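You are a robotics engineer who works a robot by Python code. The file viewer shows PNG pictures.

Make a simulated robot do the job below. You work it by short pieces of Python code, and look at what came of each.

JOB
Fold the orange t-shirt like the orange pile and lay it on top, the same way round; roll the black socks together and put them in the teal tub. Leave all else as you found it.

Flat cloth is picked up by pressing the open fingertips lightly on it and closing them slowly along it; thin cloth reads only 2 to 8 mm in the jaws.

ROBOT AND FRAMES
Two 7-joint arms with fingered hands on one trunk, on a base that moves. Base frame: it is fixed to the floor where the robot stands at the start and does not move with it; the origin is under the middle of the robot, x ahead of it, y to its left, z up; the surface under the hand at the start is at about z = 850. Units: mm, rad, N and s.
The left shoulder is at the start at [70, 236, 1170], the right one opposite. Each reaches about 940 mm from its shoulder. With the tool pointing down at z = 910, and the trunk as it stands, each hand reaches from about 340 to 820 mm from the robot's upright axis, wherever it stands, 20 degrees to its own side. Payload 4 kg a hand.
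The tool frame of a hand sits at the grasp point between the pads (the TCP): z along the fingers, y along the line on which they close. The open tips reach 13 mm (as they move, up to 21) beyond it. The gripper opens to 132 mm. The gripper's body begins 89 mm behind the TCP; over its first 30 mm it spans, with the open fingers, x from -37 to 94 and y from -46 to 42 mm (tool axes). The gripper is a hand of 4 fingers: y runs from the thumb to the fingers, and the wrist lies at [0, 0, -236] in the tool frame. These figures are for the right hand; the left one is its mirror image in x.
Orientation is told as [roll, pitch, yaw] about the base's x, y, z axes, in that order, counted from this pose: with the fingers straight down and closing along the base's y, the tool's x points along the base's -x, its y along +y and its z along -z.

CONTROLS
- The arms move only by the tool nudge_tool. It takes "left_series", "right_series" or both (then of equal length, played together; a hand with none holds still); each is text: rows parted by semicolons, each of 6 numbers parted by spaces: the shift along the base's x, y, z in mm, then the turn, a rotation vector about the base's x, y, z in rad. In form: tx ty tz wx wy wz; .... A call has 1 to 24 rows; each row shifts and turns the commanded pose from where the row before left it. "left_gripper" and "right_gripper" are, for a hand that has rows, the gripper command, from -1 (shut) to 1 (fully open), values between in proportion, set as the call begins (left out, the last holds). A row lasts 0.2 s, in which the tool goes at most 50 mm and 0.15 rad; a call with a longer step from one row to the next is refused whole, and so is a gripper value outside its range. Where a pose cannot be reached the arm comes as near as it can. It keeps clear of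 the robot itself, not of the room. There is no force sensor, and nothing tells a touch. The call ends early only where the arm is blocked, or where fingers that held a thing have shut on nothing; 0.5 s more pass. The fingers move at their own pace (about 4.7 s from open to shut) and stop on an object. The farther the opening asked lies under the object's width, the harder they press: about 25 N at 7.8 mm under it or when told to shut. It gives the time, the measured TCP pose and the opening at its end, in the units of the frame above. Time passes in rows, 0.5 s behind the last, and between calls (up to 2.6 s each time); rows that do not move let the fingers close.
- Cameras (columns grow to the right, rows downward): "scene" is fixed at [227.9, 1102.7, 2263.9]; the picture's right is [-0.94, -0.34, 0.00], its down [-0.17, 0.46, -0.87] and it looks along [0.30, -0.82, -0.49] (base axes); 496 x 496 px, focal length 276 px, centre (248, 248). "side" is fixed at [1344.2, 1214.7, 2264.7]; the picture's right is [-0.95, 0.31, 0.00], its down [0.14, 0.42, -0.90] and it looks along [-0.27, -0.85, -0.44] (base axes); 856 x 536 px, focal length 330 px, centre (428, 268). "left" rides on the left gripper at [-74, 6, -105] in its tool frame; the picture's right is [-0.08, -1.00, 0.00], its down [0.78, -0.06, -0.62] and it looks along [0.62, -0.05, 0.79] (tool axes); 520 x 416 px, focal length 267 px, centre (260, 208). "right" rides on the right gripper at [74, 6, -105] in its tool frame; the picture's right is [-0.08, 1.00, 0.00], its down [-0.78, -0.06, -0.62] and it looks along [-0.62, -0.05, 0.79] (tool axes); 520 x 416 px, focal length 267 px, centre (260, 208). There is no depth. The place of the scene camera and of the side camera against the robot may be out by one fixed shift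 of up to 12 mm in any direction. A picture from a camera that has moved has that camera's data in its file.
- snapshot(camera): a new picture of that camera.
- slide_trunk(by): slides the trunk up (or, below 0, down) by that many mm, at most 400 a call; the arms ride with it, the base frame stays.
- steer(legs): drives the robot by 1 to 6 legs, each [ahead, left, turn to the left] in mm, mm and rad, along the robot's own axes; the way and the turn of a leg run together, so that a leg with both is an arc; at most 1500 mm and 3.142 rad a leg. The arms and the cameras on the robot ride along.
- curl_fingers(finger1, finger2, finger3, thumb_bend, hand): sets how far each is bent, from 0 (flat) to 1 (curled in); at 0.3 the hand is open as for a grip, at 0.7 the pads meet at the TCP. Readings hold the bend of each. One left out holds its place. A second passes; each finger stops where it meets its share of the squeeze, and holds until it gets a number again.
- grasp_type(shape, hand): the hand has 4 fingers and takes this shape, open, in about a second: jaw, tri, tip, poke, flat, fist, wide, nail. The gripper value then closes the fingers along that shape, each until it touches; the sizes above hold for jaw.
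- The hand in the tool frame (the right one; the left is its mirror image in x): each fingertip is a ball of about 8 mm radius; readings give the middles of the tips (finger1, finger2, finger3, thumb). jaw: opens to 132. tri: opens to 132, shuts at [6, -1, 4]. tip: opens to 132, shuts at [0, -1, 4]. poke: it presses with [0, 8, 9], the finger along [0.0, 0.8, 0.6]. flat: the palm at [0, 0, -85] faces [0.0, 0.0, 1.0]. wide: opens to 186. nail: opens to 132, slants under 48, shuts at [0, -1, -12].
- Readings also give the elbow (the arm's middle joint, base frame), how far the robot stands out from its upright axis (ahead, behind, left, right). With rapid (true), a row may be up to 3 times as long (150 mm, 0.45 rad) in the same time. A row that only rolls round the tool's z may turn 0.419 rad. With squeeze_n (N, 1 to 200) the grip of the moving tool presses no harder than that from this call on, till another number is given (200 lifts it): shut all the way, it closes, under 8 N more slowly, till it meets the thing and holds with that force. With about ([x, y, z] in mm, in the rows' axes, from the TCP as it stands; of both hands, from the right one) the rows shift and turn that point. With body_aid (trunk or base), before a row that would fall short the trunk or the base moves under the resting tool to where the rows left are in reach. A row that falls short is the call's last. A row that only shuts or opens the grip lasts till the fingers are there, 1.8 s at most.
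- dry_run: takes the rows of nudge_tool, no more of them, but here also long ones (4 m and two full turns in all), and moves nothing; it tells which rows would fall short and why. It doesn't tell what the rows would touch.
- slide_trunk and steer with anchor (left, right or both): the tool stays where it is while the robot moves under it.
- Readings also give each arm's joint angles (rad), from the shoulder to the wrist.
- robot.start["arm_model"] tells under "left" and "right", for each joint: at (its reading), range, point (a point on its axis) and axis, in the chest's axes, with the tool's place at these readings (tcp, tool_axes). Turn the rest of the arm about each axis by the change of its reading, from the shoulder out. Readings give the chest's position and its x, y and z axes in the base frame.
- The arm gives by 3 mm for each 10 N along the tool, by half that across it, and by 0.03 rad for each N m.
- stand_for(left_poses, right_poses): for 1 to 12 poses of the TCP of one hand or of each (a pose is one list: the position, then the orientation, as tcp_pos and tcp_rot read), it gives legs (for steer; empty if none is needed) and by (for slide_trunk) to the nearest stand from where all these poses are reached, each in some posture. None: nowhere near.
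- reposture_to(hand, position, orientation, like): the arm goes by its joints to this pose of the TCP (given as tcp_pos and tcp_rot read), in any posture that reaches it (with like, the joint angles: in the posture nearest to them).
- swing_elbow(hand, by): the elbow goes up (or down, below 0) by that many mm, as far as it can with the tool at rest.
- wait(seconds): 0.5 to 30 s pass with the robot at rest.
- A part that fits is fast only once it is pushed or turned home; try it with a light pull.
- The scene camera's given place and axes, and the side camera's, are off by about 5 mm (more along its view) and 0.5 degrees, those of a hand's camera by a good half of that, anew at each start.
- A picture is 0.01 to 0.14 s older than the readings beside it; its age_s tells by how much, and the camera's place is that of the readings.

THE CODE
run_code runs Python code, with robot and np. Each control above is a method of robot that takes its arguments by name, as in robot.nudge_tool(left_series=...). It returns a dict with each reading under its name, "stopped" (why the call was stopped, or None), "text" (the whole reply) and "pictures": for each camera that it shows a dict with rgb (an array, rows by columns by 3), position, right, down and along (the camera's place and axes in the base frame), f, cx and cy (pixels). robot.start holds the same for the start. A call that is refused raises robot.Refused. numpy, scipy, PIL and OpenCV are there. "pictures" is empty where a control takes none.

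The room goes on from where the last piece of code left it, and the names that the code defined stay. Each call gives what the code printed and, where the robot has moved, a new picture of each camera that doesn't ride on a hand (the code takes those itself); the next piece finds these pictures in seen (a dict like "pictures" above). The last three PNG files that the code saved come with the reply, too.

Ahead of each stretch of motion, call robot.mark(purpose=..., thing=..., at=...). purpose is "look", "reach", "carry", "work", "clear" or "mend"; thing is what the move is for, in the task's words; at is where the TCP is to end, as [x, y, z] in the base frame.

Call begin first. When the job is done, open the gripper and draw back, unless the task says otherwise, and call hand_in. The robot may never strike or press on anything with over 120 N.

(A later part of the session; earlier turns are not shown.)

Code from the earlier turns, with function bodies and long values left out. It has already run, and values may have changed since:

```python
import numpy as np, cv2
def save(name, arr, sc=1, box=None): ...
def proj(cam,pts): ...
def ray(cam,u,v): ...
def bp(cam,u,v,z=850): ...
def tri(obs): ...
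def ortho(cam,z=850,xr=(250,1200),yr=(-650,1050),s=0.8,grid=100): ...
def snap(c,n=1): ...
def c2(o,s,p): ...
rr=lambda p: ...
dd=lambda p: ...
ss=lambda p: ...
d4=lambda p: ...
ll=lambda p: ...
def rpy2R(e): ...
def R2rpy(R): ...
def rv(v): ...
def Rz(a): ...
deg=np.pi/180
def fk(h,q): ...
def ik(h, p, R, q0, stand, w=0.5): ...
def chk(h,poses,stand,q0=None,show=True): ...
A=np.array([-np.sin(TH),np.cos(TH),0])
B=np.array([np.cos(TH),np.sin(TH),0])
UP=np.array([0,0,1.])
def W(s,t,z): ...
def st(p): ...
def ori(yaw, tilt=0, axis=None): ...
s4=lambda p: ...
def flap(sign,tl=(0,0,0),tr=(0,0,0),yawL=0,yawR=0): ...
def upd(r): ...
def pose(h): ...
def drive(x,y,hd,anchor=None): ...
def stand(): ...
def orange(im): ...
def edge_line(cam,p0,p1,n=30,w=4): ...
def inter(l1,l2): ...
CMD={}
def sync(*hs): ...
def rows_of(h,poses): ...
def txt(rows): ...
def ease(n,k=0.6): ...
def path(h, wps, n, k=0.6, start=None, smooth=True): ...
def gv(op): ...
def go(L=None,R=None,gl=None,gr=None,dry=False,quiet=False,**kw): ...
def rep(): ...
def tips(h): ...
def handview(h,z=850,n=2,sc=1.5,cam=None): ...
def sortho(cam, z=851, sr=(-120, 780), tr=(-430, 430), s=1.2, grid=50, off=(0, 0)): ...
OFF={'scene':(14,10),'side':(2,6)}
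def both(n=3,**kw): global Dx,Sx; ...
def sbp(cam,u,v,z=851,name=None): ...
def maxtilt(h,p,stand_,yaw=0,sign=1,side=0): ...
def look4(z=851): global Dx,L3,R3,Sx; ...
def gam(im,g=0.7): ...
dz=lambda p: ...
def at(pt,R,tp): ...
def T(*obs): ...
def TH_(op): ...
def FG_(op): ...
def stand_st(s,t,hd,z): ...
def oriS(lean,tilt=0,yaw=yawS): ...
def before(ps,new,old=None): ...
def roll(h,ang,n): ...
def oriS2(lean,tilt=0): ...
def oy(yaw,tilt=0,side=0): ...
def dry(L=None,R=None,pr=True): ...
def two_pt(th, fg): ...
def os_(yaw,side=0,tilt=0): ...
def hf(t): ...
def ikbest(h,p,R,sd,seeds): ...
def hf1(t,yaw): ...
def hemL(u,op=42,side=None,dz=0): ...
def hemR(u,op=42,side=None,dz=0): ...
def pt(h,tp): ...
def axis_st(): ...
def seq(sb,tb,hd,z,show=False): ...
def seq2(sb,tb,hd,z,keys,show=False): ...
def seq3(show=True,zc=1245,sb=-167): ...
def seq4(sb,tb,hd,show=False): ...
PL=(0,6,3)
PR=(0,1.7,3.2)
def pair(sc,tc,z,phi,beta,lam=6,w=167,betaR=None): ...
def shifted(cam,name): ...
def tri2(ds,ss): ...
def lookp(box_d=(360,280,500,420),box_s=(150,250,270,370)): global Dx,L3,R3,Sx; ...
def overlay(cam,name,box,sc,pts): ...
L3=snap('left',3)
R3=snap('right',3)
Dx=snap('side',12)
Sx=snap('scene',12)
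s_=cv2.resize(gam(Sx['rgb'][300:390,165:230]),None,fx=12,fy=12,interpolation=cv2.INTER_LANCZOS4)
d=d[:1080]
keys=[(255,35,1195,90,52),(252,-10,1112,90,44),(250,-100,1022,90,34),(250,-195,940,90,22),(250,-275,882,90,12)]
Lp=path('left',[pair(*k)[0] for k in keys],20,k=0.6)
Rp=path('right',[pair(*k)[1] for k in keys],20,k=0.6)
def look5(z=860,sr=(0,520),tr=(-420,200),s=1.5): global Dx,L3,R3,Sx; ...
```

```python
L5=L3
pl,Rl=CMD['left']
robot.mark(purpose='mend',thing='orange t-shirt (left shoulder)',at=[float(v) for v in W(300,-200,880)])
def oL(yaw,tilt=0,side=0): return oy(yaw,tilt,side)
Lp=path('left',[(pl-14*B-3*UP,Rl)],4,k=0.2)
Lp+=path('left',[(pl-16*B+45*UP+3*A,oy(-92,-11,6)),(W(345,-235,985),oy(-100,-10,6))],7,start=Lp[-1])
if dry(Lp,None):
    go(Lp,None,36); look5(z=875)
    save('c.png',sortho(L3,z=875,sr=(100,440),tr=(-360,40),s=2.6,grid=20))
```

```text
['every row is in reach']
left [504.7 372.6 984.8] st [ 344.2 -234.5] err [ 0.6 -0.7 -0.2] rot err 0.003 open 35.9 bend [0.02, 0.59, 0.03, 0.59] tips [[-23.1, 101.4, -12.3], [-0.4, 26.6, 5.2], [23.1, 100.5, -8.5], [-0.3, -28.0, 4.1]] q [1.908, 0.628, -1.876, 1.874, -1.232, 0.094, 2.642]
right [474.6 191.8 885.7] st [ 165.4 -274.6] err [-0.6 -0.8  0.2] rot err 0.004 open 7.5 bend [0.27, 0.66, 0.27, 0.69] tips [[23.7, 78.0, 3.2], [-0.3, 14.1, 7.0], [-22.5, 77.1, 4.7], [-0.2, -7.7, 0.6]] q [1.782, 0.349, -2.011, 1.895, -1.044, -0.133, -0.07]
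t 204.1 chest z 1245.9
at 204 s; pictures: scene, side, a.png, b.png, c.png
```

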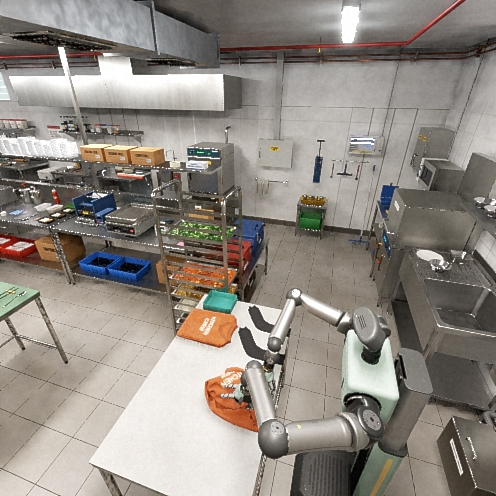

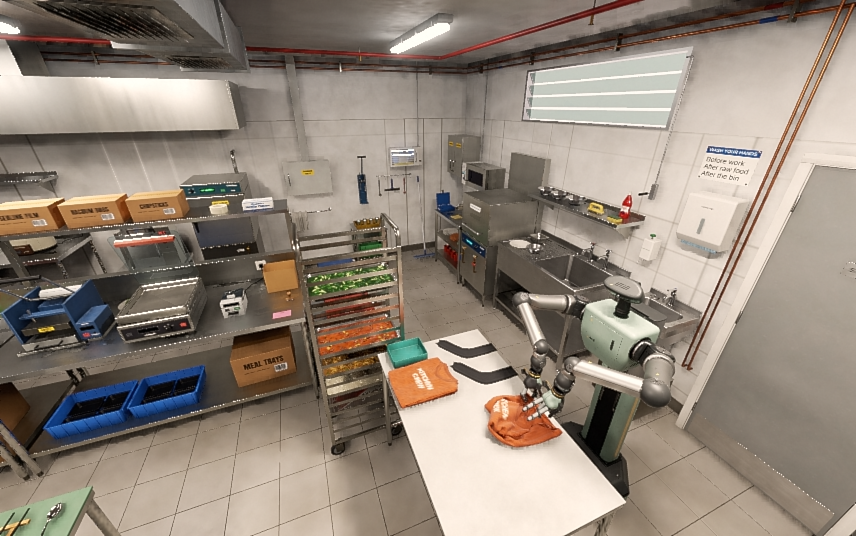

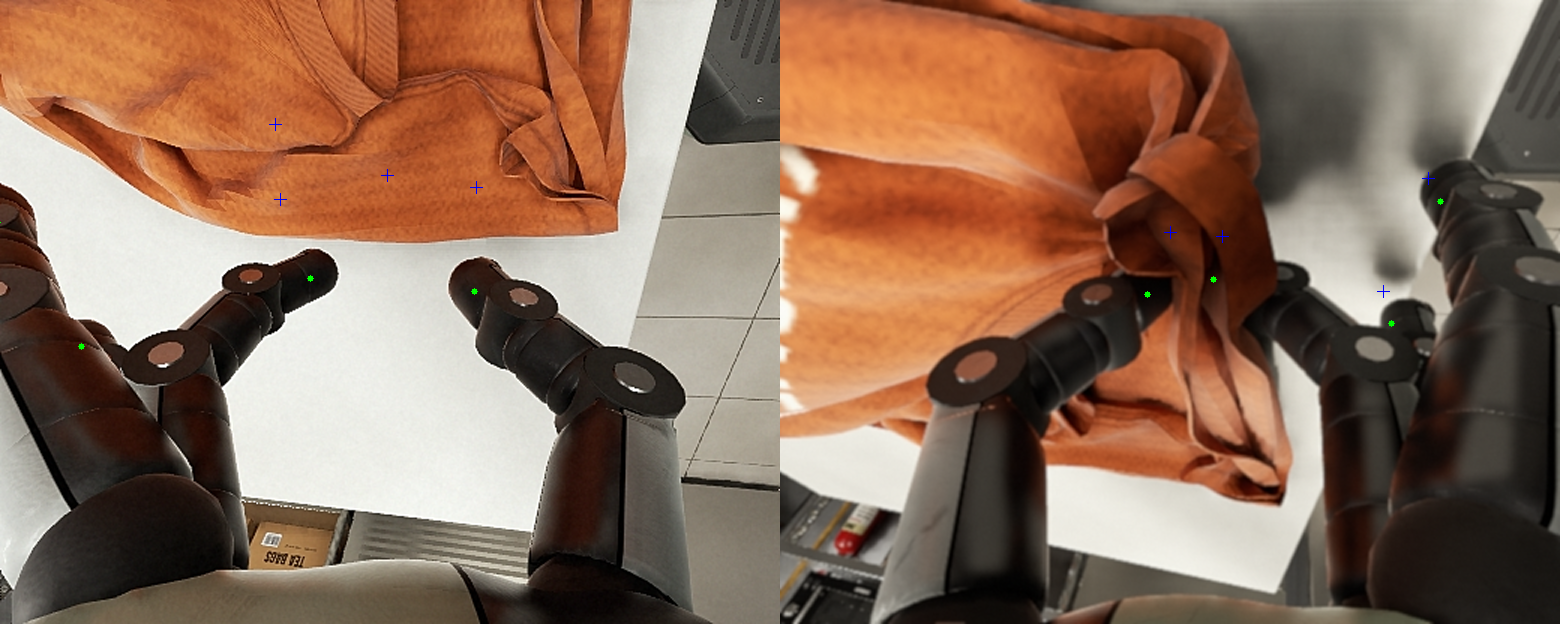

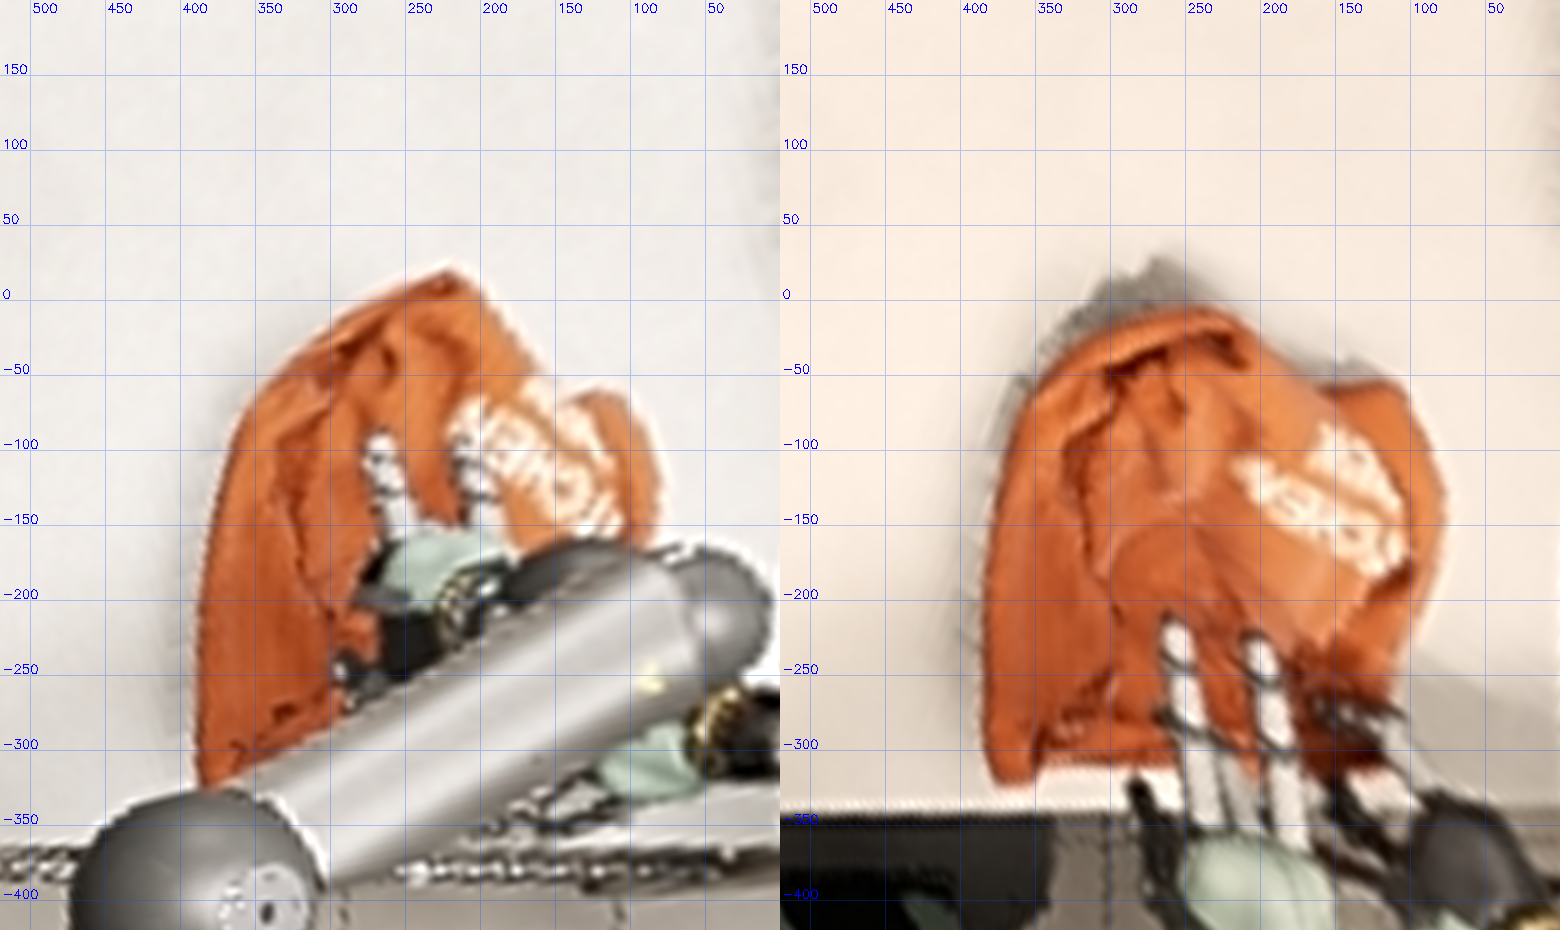

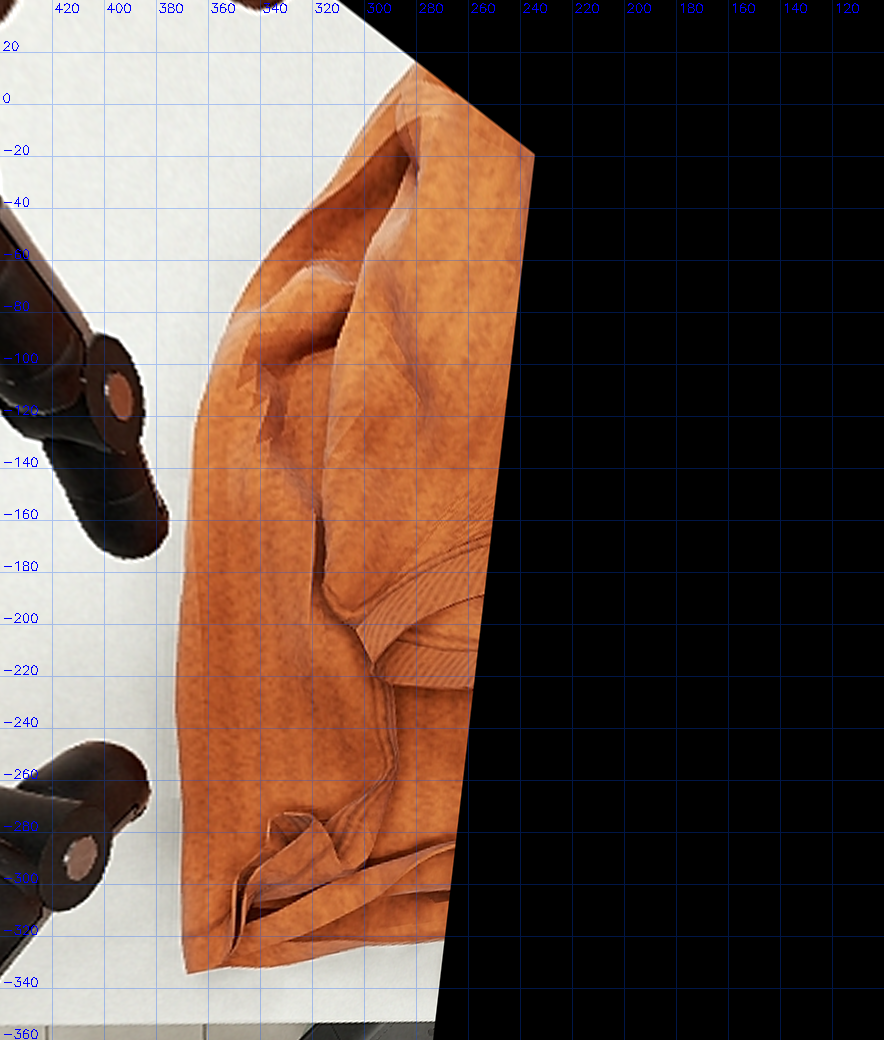

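```python
L6=L3
def crop(c,box,sc,g=True,grid=20):
    x0,y0,x1,y1=box; im=c['rgb'][y0:y1,x0:x1]; im=gam(im) if g else im
    im=np.ascontiguousarray(cv2.resize(im,None,fx=sc,fy=sc,interpolation=cv2.INTER_CUBIC))
    if grid:
        for x in range(int(np.ceil(x0/grid))*grid,x1,grid): cv2.line(im,(int((x-x0)*sc),0),(int((x-x0)*sc),6),(0,0,255),1); cv2.putText(im,str(x),(int((x-x0)*sc)+2,16),0,0.4,(0,0,255),1)
        for y in range(int(np.ceil(y0/grid))*grid,y1,grid): cv2.line(im,(0,int((y-y0)*sc)),(6,int((y-y0)*sc)),(0,0,255),1); cv2.putText(im,str(y),(8,int((y-y0)*sc)+4),0,0.4,(0,0,255),1)
    return im
save('a.png',crop(L5,(0,0,260,220),5)); save('b.png',crop(L6,(0,0,430,180),4))
save('c.png',np.hstack([crop(Dx,(478,385,568,455),10),crop(Sx,(195,360,270,430),10)]))
```

```text
at 204 s; pictures: a.png, b.png, c.png
```

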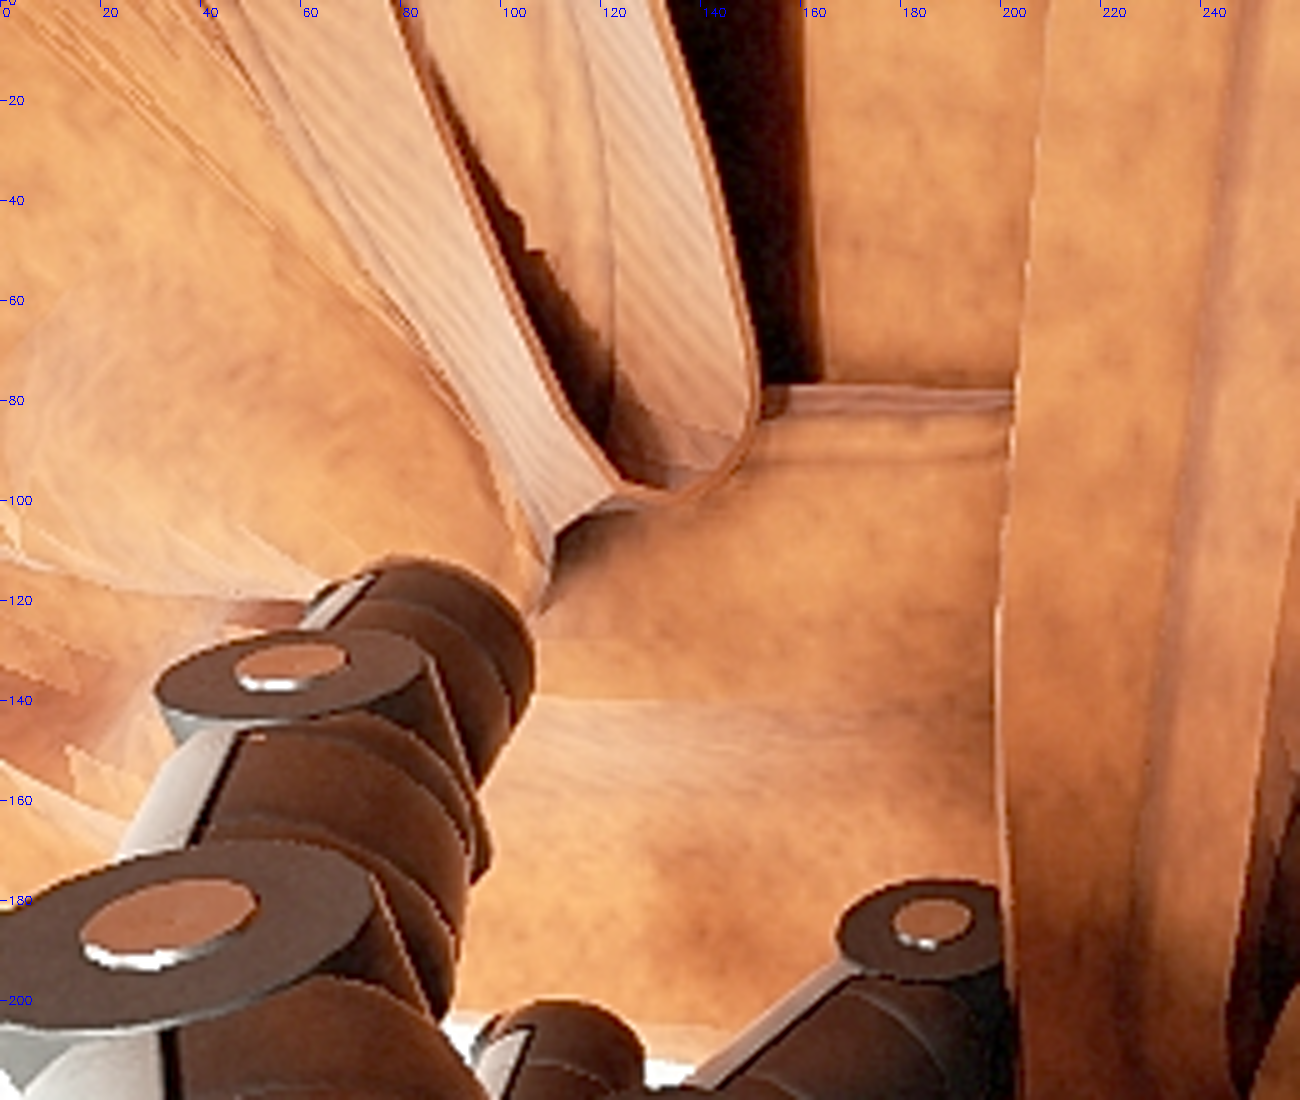

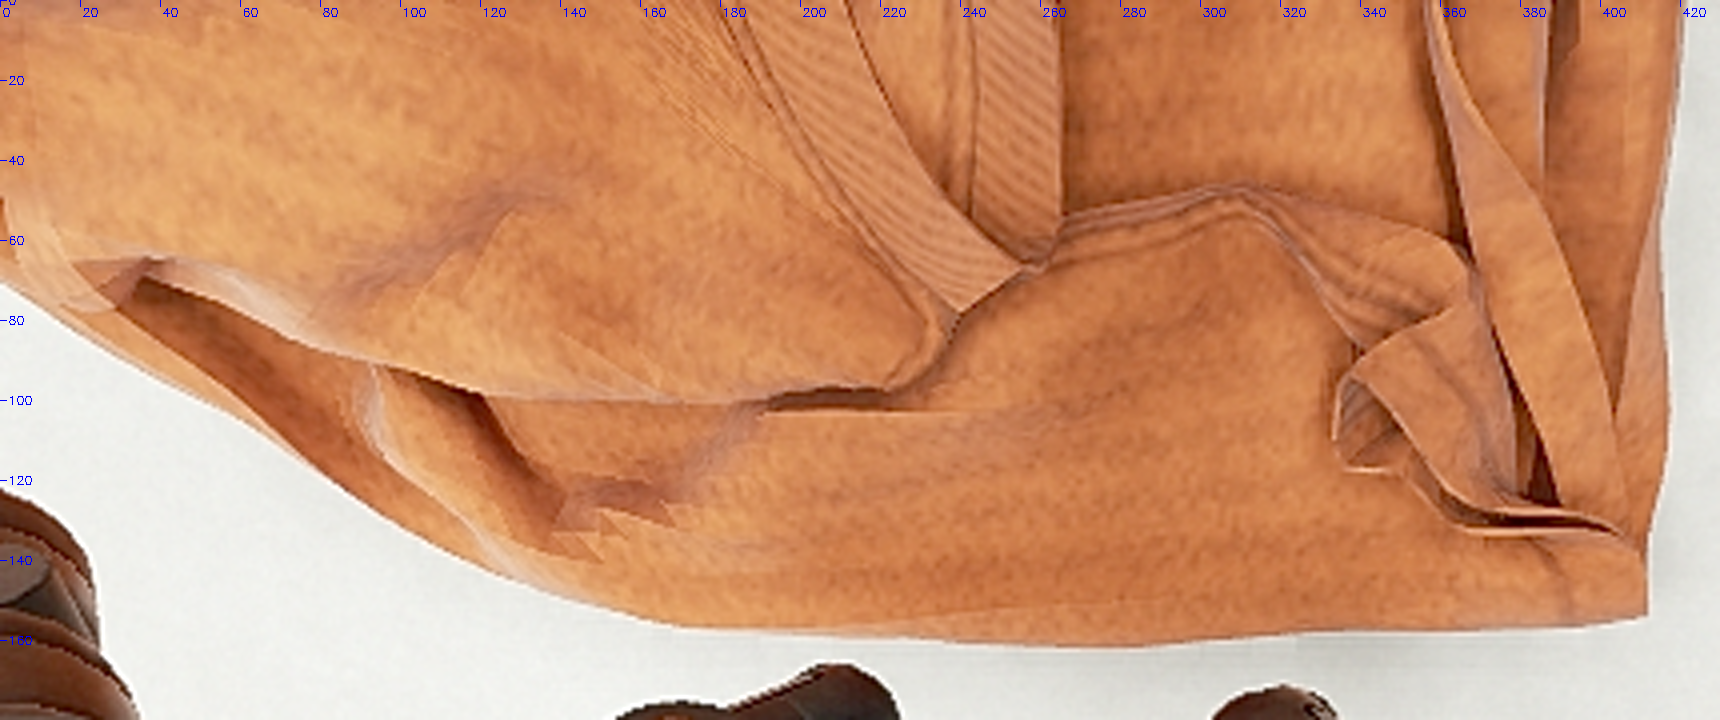

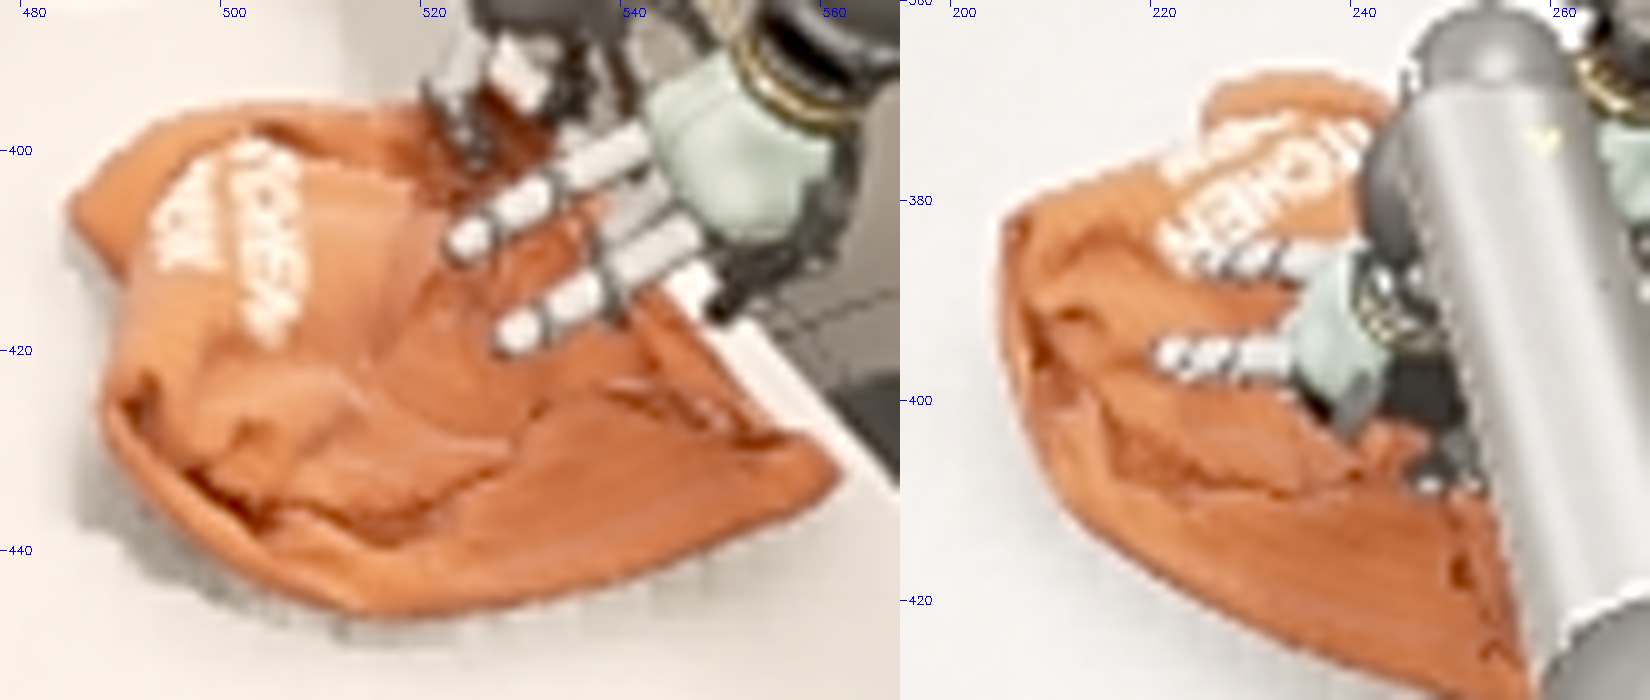

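```python
def T(*obs):
    p,e=tri(list(obs)); return np.round(np.r_[st(p),p[2]],1),np.round(e,1)
Ds,Ss=shifted(Dx,'side'),shifted(Sx,'scene')
print('neck L5L6',T((L5,124,98),(L6,255,66)),T((L5,111,107),(L6,240,78)))
print('flap edge at collar',T((L5,152,78),(L6,266,54)))
print('shoulder corner',T((L6,222,97),(Ds,528.5,431),(Ss,234,409.5)))
print('arch left',T((L6,35,68),(Ds,492,424),(Ss,206.5,383)))
print('cams',[np.r_[st(c['position']),c['position'][2]] for c in (L5,L6,R3)])
for z in (862,875,890): print(z,sbp(L6,255,66,z),sbp(L6,222,97,z),sbp(L6,160,100,z),sbp(L6,265,20,z),sbp(L6,215,10,z))
save('a.png',crop(R3,(120,200,360,360),6))
```

```text
neck L5L6 (array([ 294.9, -216.8,  885.1]), array([0.2, 0.2])) (array([ 302.3, -202.3,  876. ]), array([0.6, 0.6]))
flap edge at collar (array([ 288.2, -222.7,  870.5]), array([0.8, 0.8]))
shoulder corner (array([ 314. , -181.3,  870.9]), array([3.4, 4.6, 1.9]))
arch left (array([258. , -18.5, 906.9]), array([34.5, 17.7, 19.4]))
cams [array([ 269.3, -297.9,  995.9]), array([ 280.9, -260.7, 1094.8]), array([  80.1, -300.3,  979.1])]
862 [ 296.7 -212. ] [ 317.6 -180.8] [ 316.3 -122.6] [ 268.  -222.6] [ 258.1 -186.2]
875 [ 295.8 -214.7] [ 315.6 -185.3] [ 314.4 -130.3] [ 268.7 -224.7] [ 259.4 -190.4]
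890 [ 294.8 -217.9] [ 313.2 -190.5] [ 312.1 -139.2] [ 269.6 -227.2] [ 260.9 -195.2]
at 204 s; pictures: a.png
```

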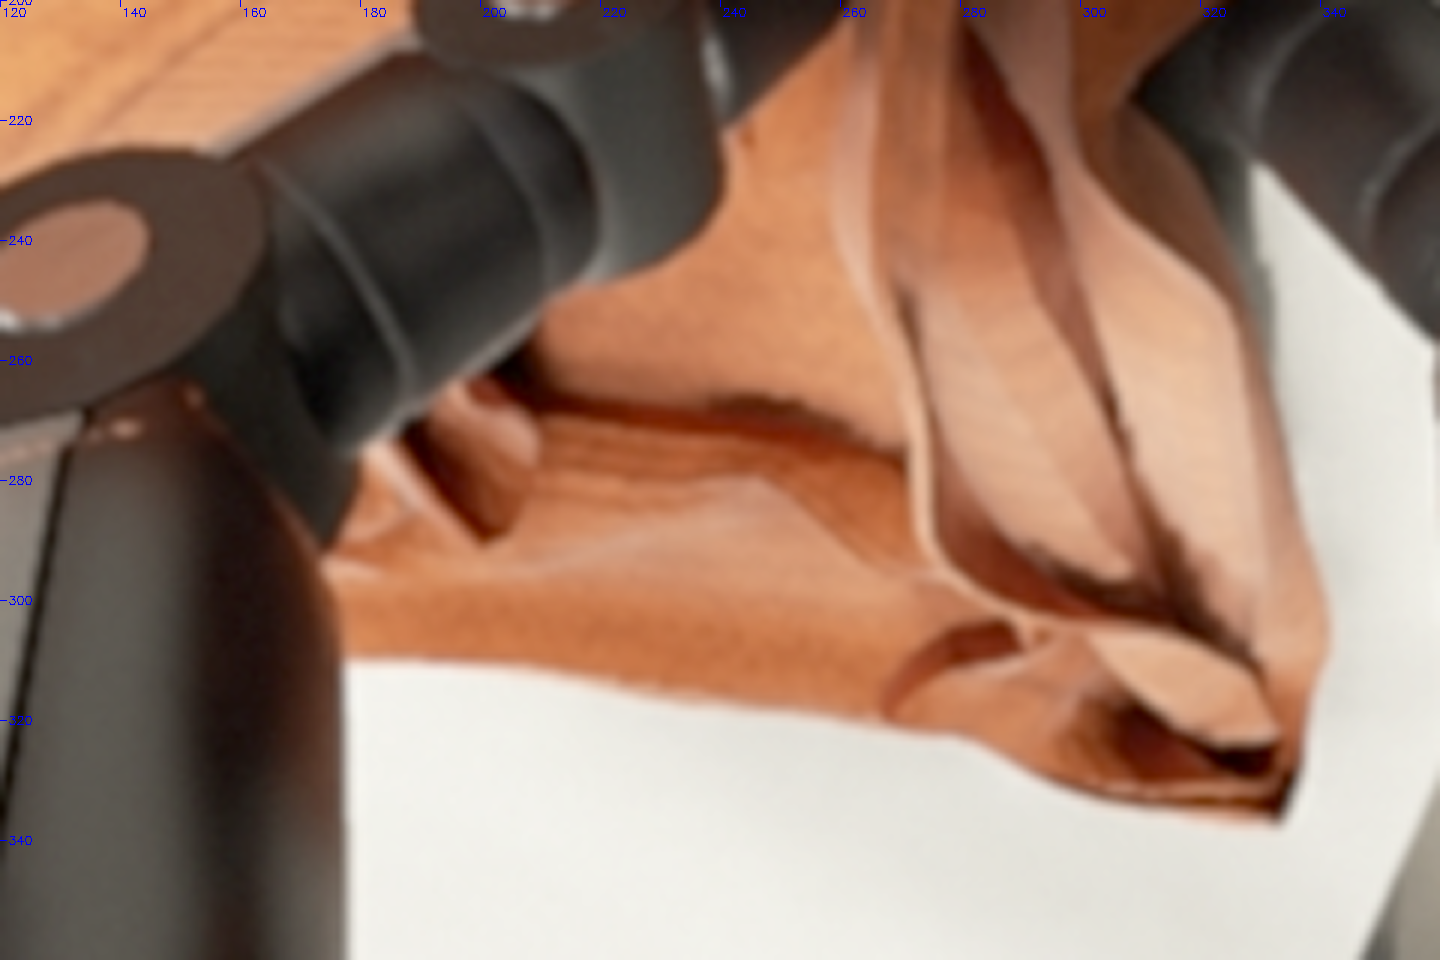

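```python
Rg=Rz(-22*deg)@oy(-90,-50)
dv=Rz(-22*deg)@B
th=W(288,-206,869)
wp=[at(th-45*dv+40*UP,Rz(-16*deg)@oy(-90,-42),TH_(36)),at(th-30*dv+3*UP,Rg,TH_(36)),at(th,Rg,TH_(36))]
Lp=path('left',wp,12,k=0.7)
chk('left',wp,stand())
if dry(Lp,None):
    go(Lp,None); print([np.r_[st(p),p[2]] for p in tips('left')]); look5(z=875)
```

```text
left [511. 329. 930.] err 0.0 0.000 1.71 0.67 -2.00 2.17 -0.88 -0.76 2.61
left [522. 323. 896.] err 0.0 0.000 1.63 0.74 -2.19 2.14 -0.27 -0.86 2.06
left [550. 313. 893.] err 0.0 0.000 1.62 0.69 -2.16 2.05 -0.30 -0.81 2.09
['every row is in reach']
left [550.2 312.6 893.1] st [ 281.8 -192.4] err [ 0.1 -0.7  0.5] rot err 0.004 open 35.9 bend [0.02, 0.59, 0.03, 0.59] tips [[-23.1, 101.4, -12.3], [-0.4, 26.6, 5.2], [23.1, 100.5, -8.5], [-0.3, -28.0, 4.1]] q [1.581, 0.703, -2.094, 2.056, -0.342, -0.831, 2.072]
right [474.6 191.8 885.7] st [ 165.4 -274.6] err [-0.6 -0.8  0.2] rot err 0.004 open 7.5 bend [0.27, 0.66, 0.27, 0.69] tips [[23.7, 78.0, 3.2], [-0.3, 14.1, 7.0], [-22.5, 77.1, 4.7], [-0.2, -7.7, 0.6]] q [1.782, 0.349, -2.011, 1.895, -1.042, -0.133, -0.072]
t 209.9 chest z 1246.5
[array([ 239.3, -149.1,  978.5]), array([ 273.5, -172.9,  910.1]), array([ 281.2, -129.6,  975.4]), array([ 287.1, -206.3,  869.1])]
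at 210 s; pictures: scene, side, a.png, b.png
```

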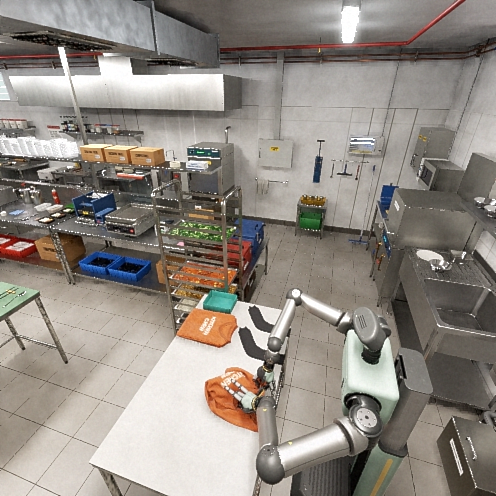

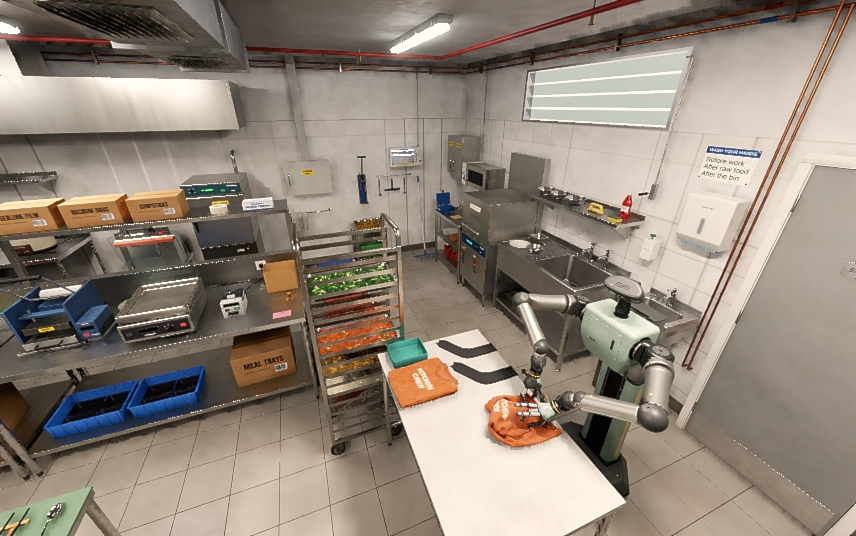

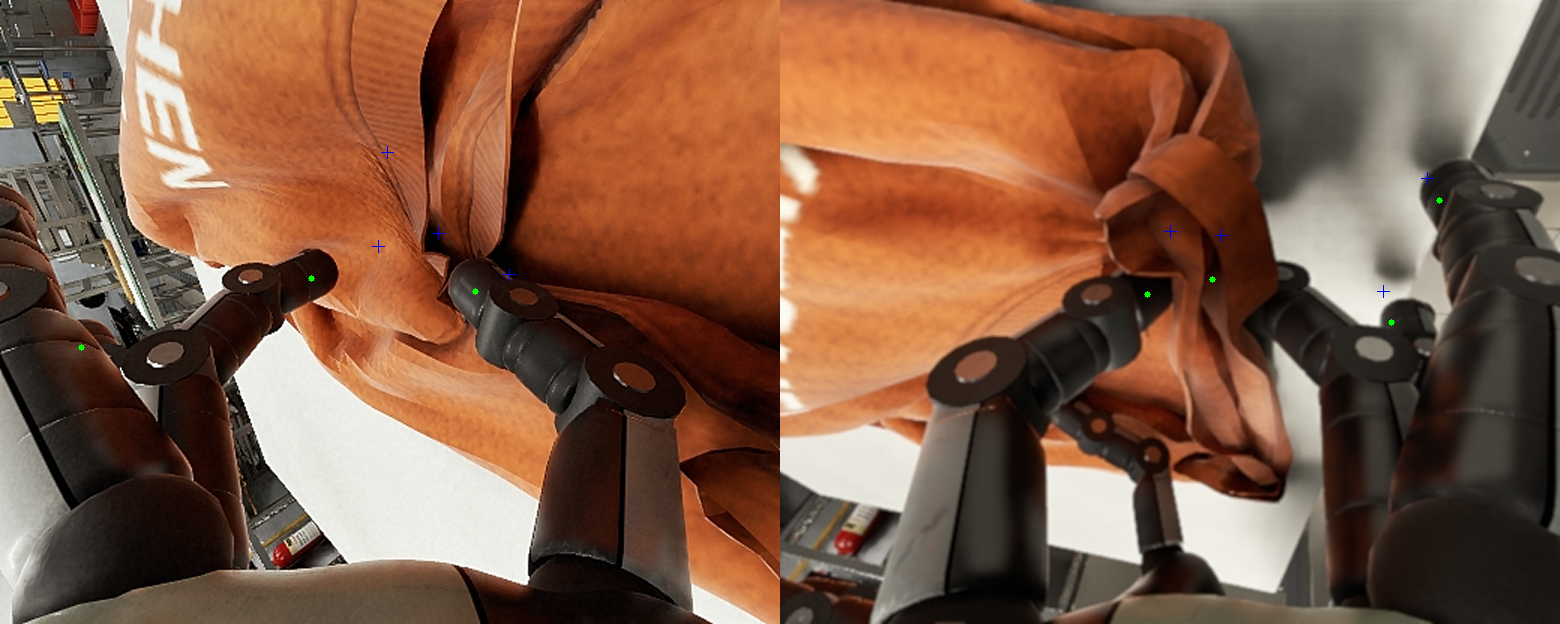

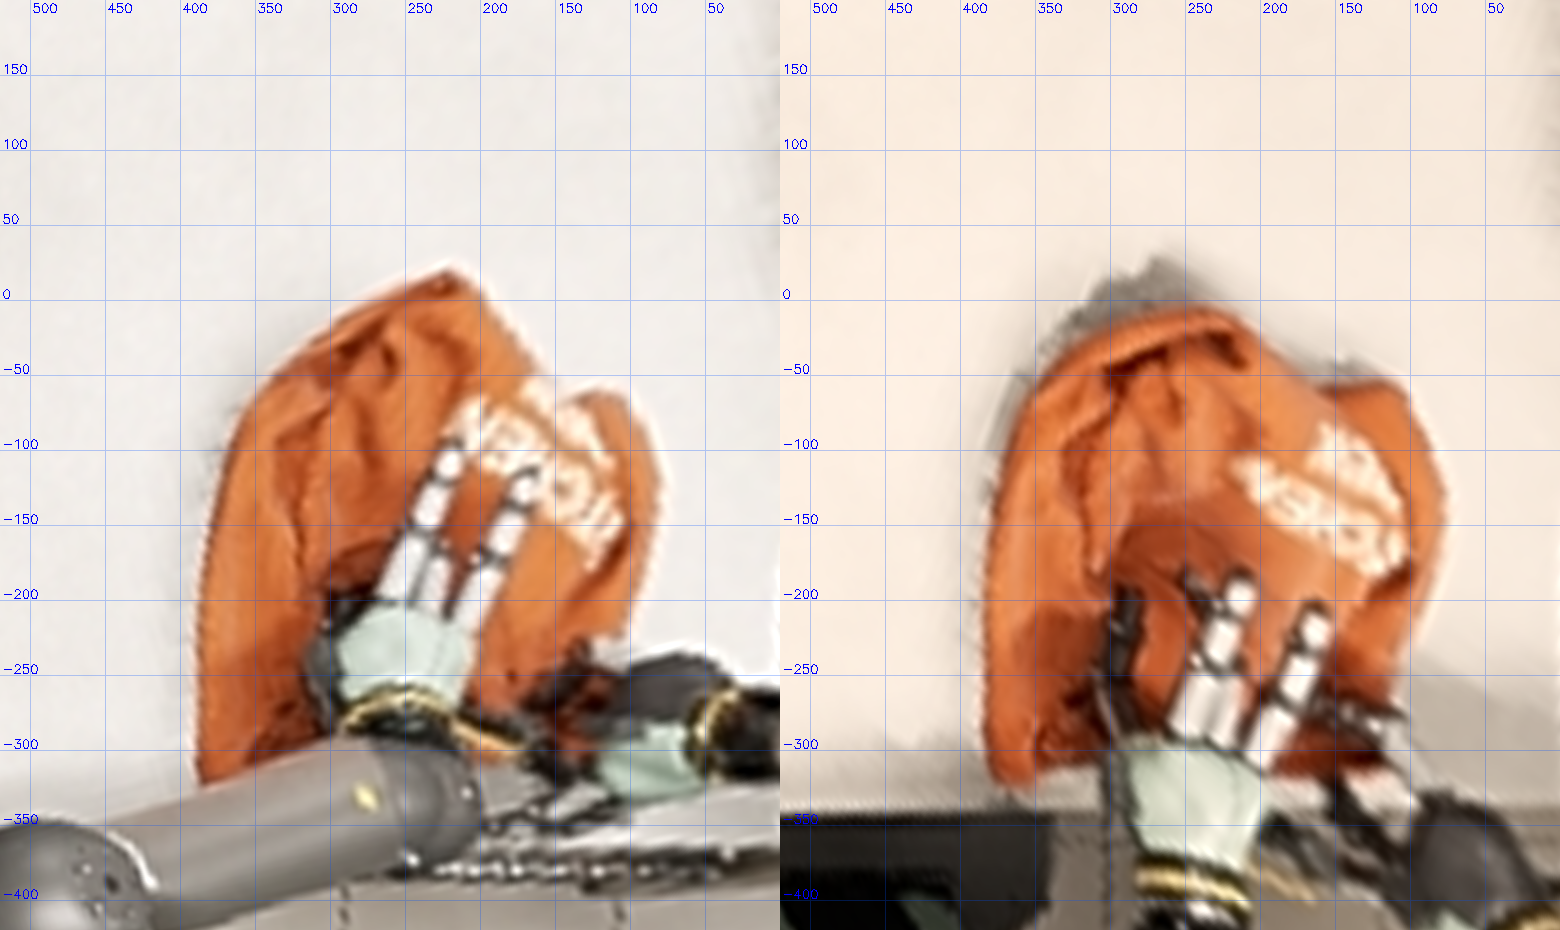

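```python
th2=th+2*A-1*UP
Lp=[at(th2,Rz(-20*deg)@oy(-90,a),TH_(36)) for a in (-44,-36,-28,-21,-16)]
assert dry(Lp,None); go(Lp,None,quiet=True)
ops=[max(36-5.6*k,4) for k in range(1,9)]
Lp=[at(th2,Rz(-20*deg)@oy(-90,-16-10*(36-o)/32),TH_(o)) for o in ops]
go(Lp,None,0,squeeze_n=15); print([np.r_[st(p),p[2]] for p in tips('left')]); look5(z=875)
```

```text
['every row is in reach']
left [545.3 316.7 877.1] st [ 286.1 -197. ] err [ 1.  -0.9  0.5] rot err 0.002 open 0.0 bend [0.02, 0.7, 0.04, 0.7] tips [[-23.1, 101.3, -10.3], [-0.1, 7.9, 7.0], [23.1, 100.5, -8.5], [0.3, -10.3, 5.0]] q [1.655, 0.527, -1.943, 1.841, -0.956, -0.384, 2.466]
right [474.7 191.6 885.7] st [ 165.2 -274.5] err [-0.5 -1.   0.2] rot err 0.004 open 7.5 bend [0.27, 0.66, 0.27, 0.69] tips [[23.7, 78.0, 3.2], [-0.3, 14.1, 7.0], [-22.5, 77.1, 4.7], [-0.2, -7.7, 0.6]] q [1.784, 0.351, -2.009, 1.897, -1.045, -0.131, -0.07]
t 216.2 chest z 1245.0
[array([ 234.7, -123.7,  930.8]), array([ 282.6, -187.5,  874.3]), array([ 278.1, -107.8,  928.8]), array([ 288.9, -203.6,  868.1])]
at 216 s; pictures: scene, side, a.png, b.png
```

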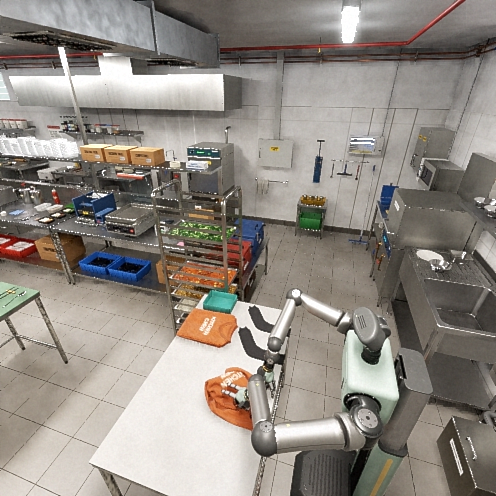

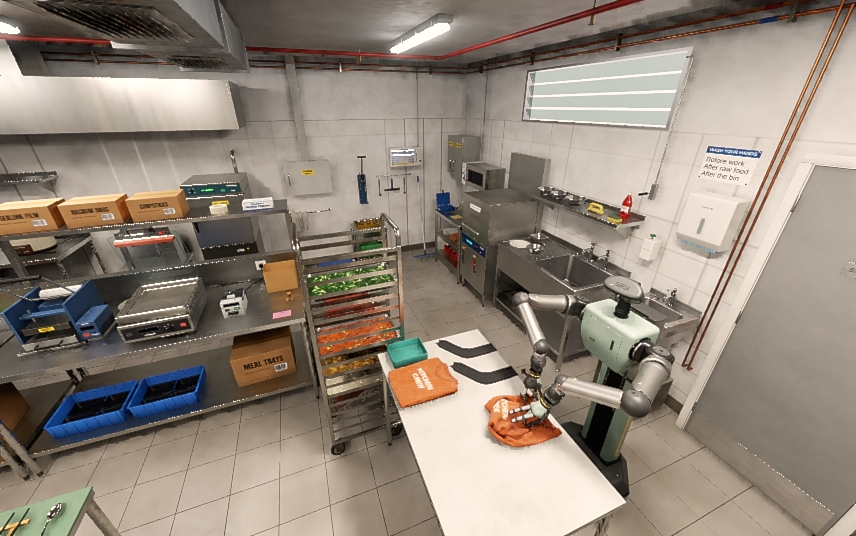

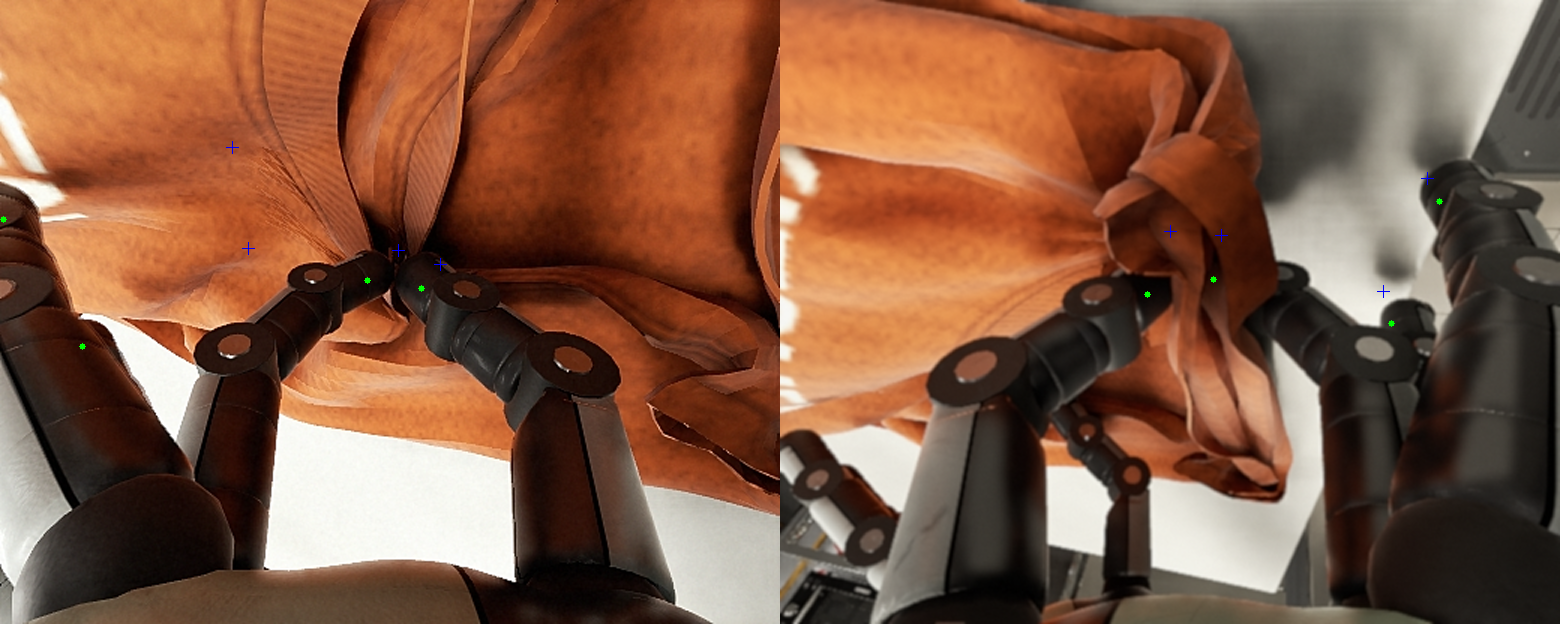

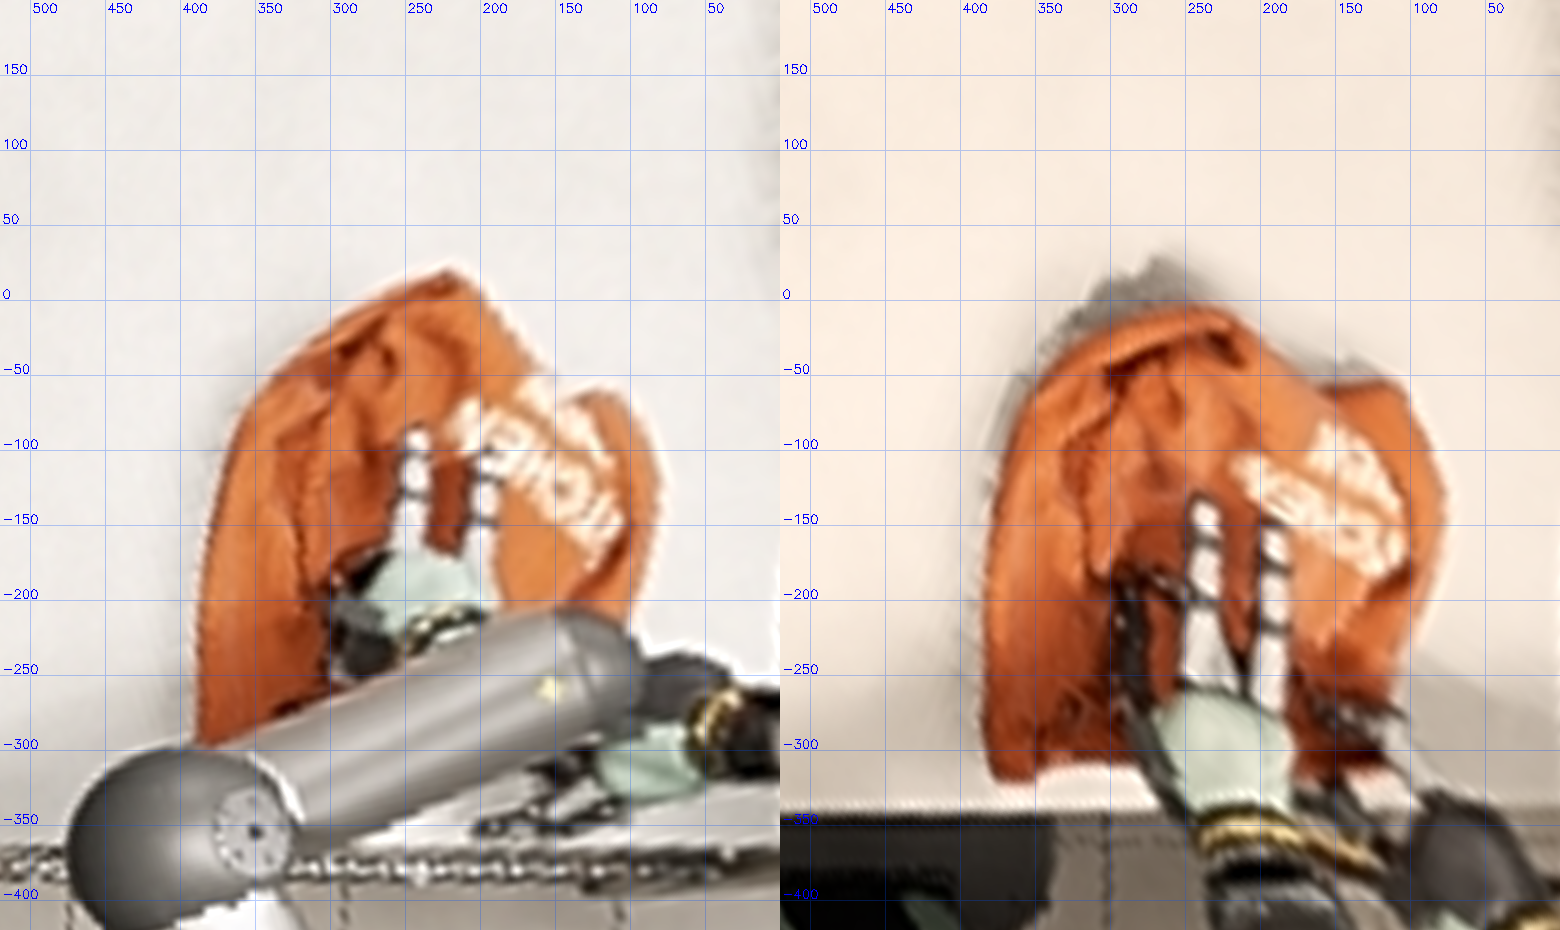

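```python
L3=snap('left',5); save('a.png',crop(L3,(170,110,350,270),7))
```

```text
at 216 s; pictures: a.png
```

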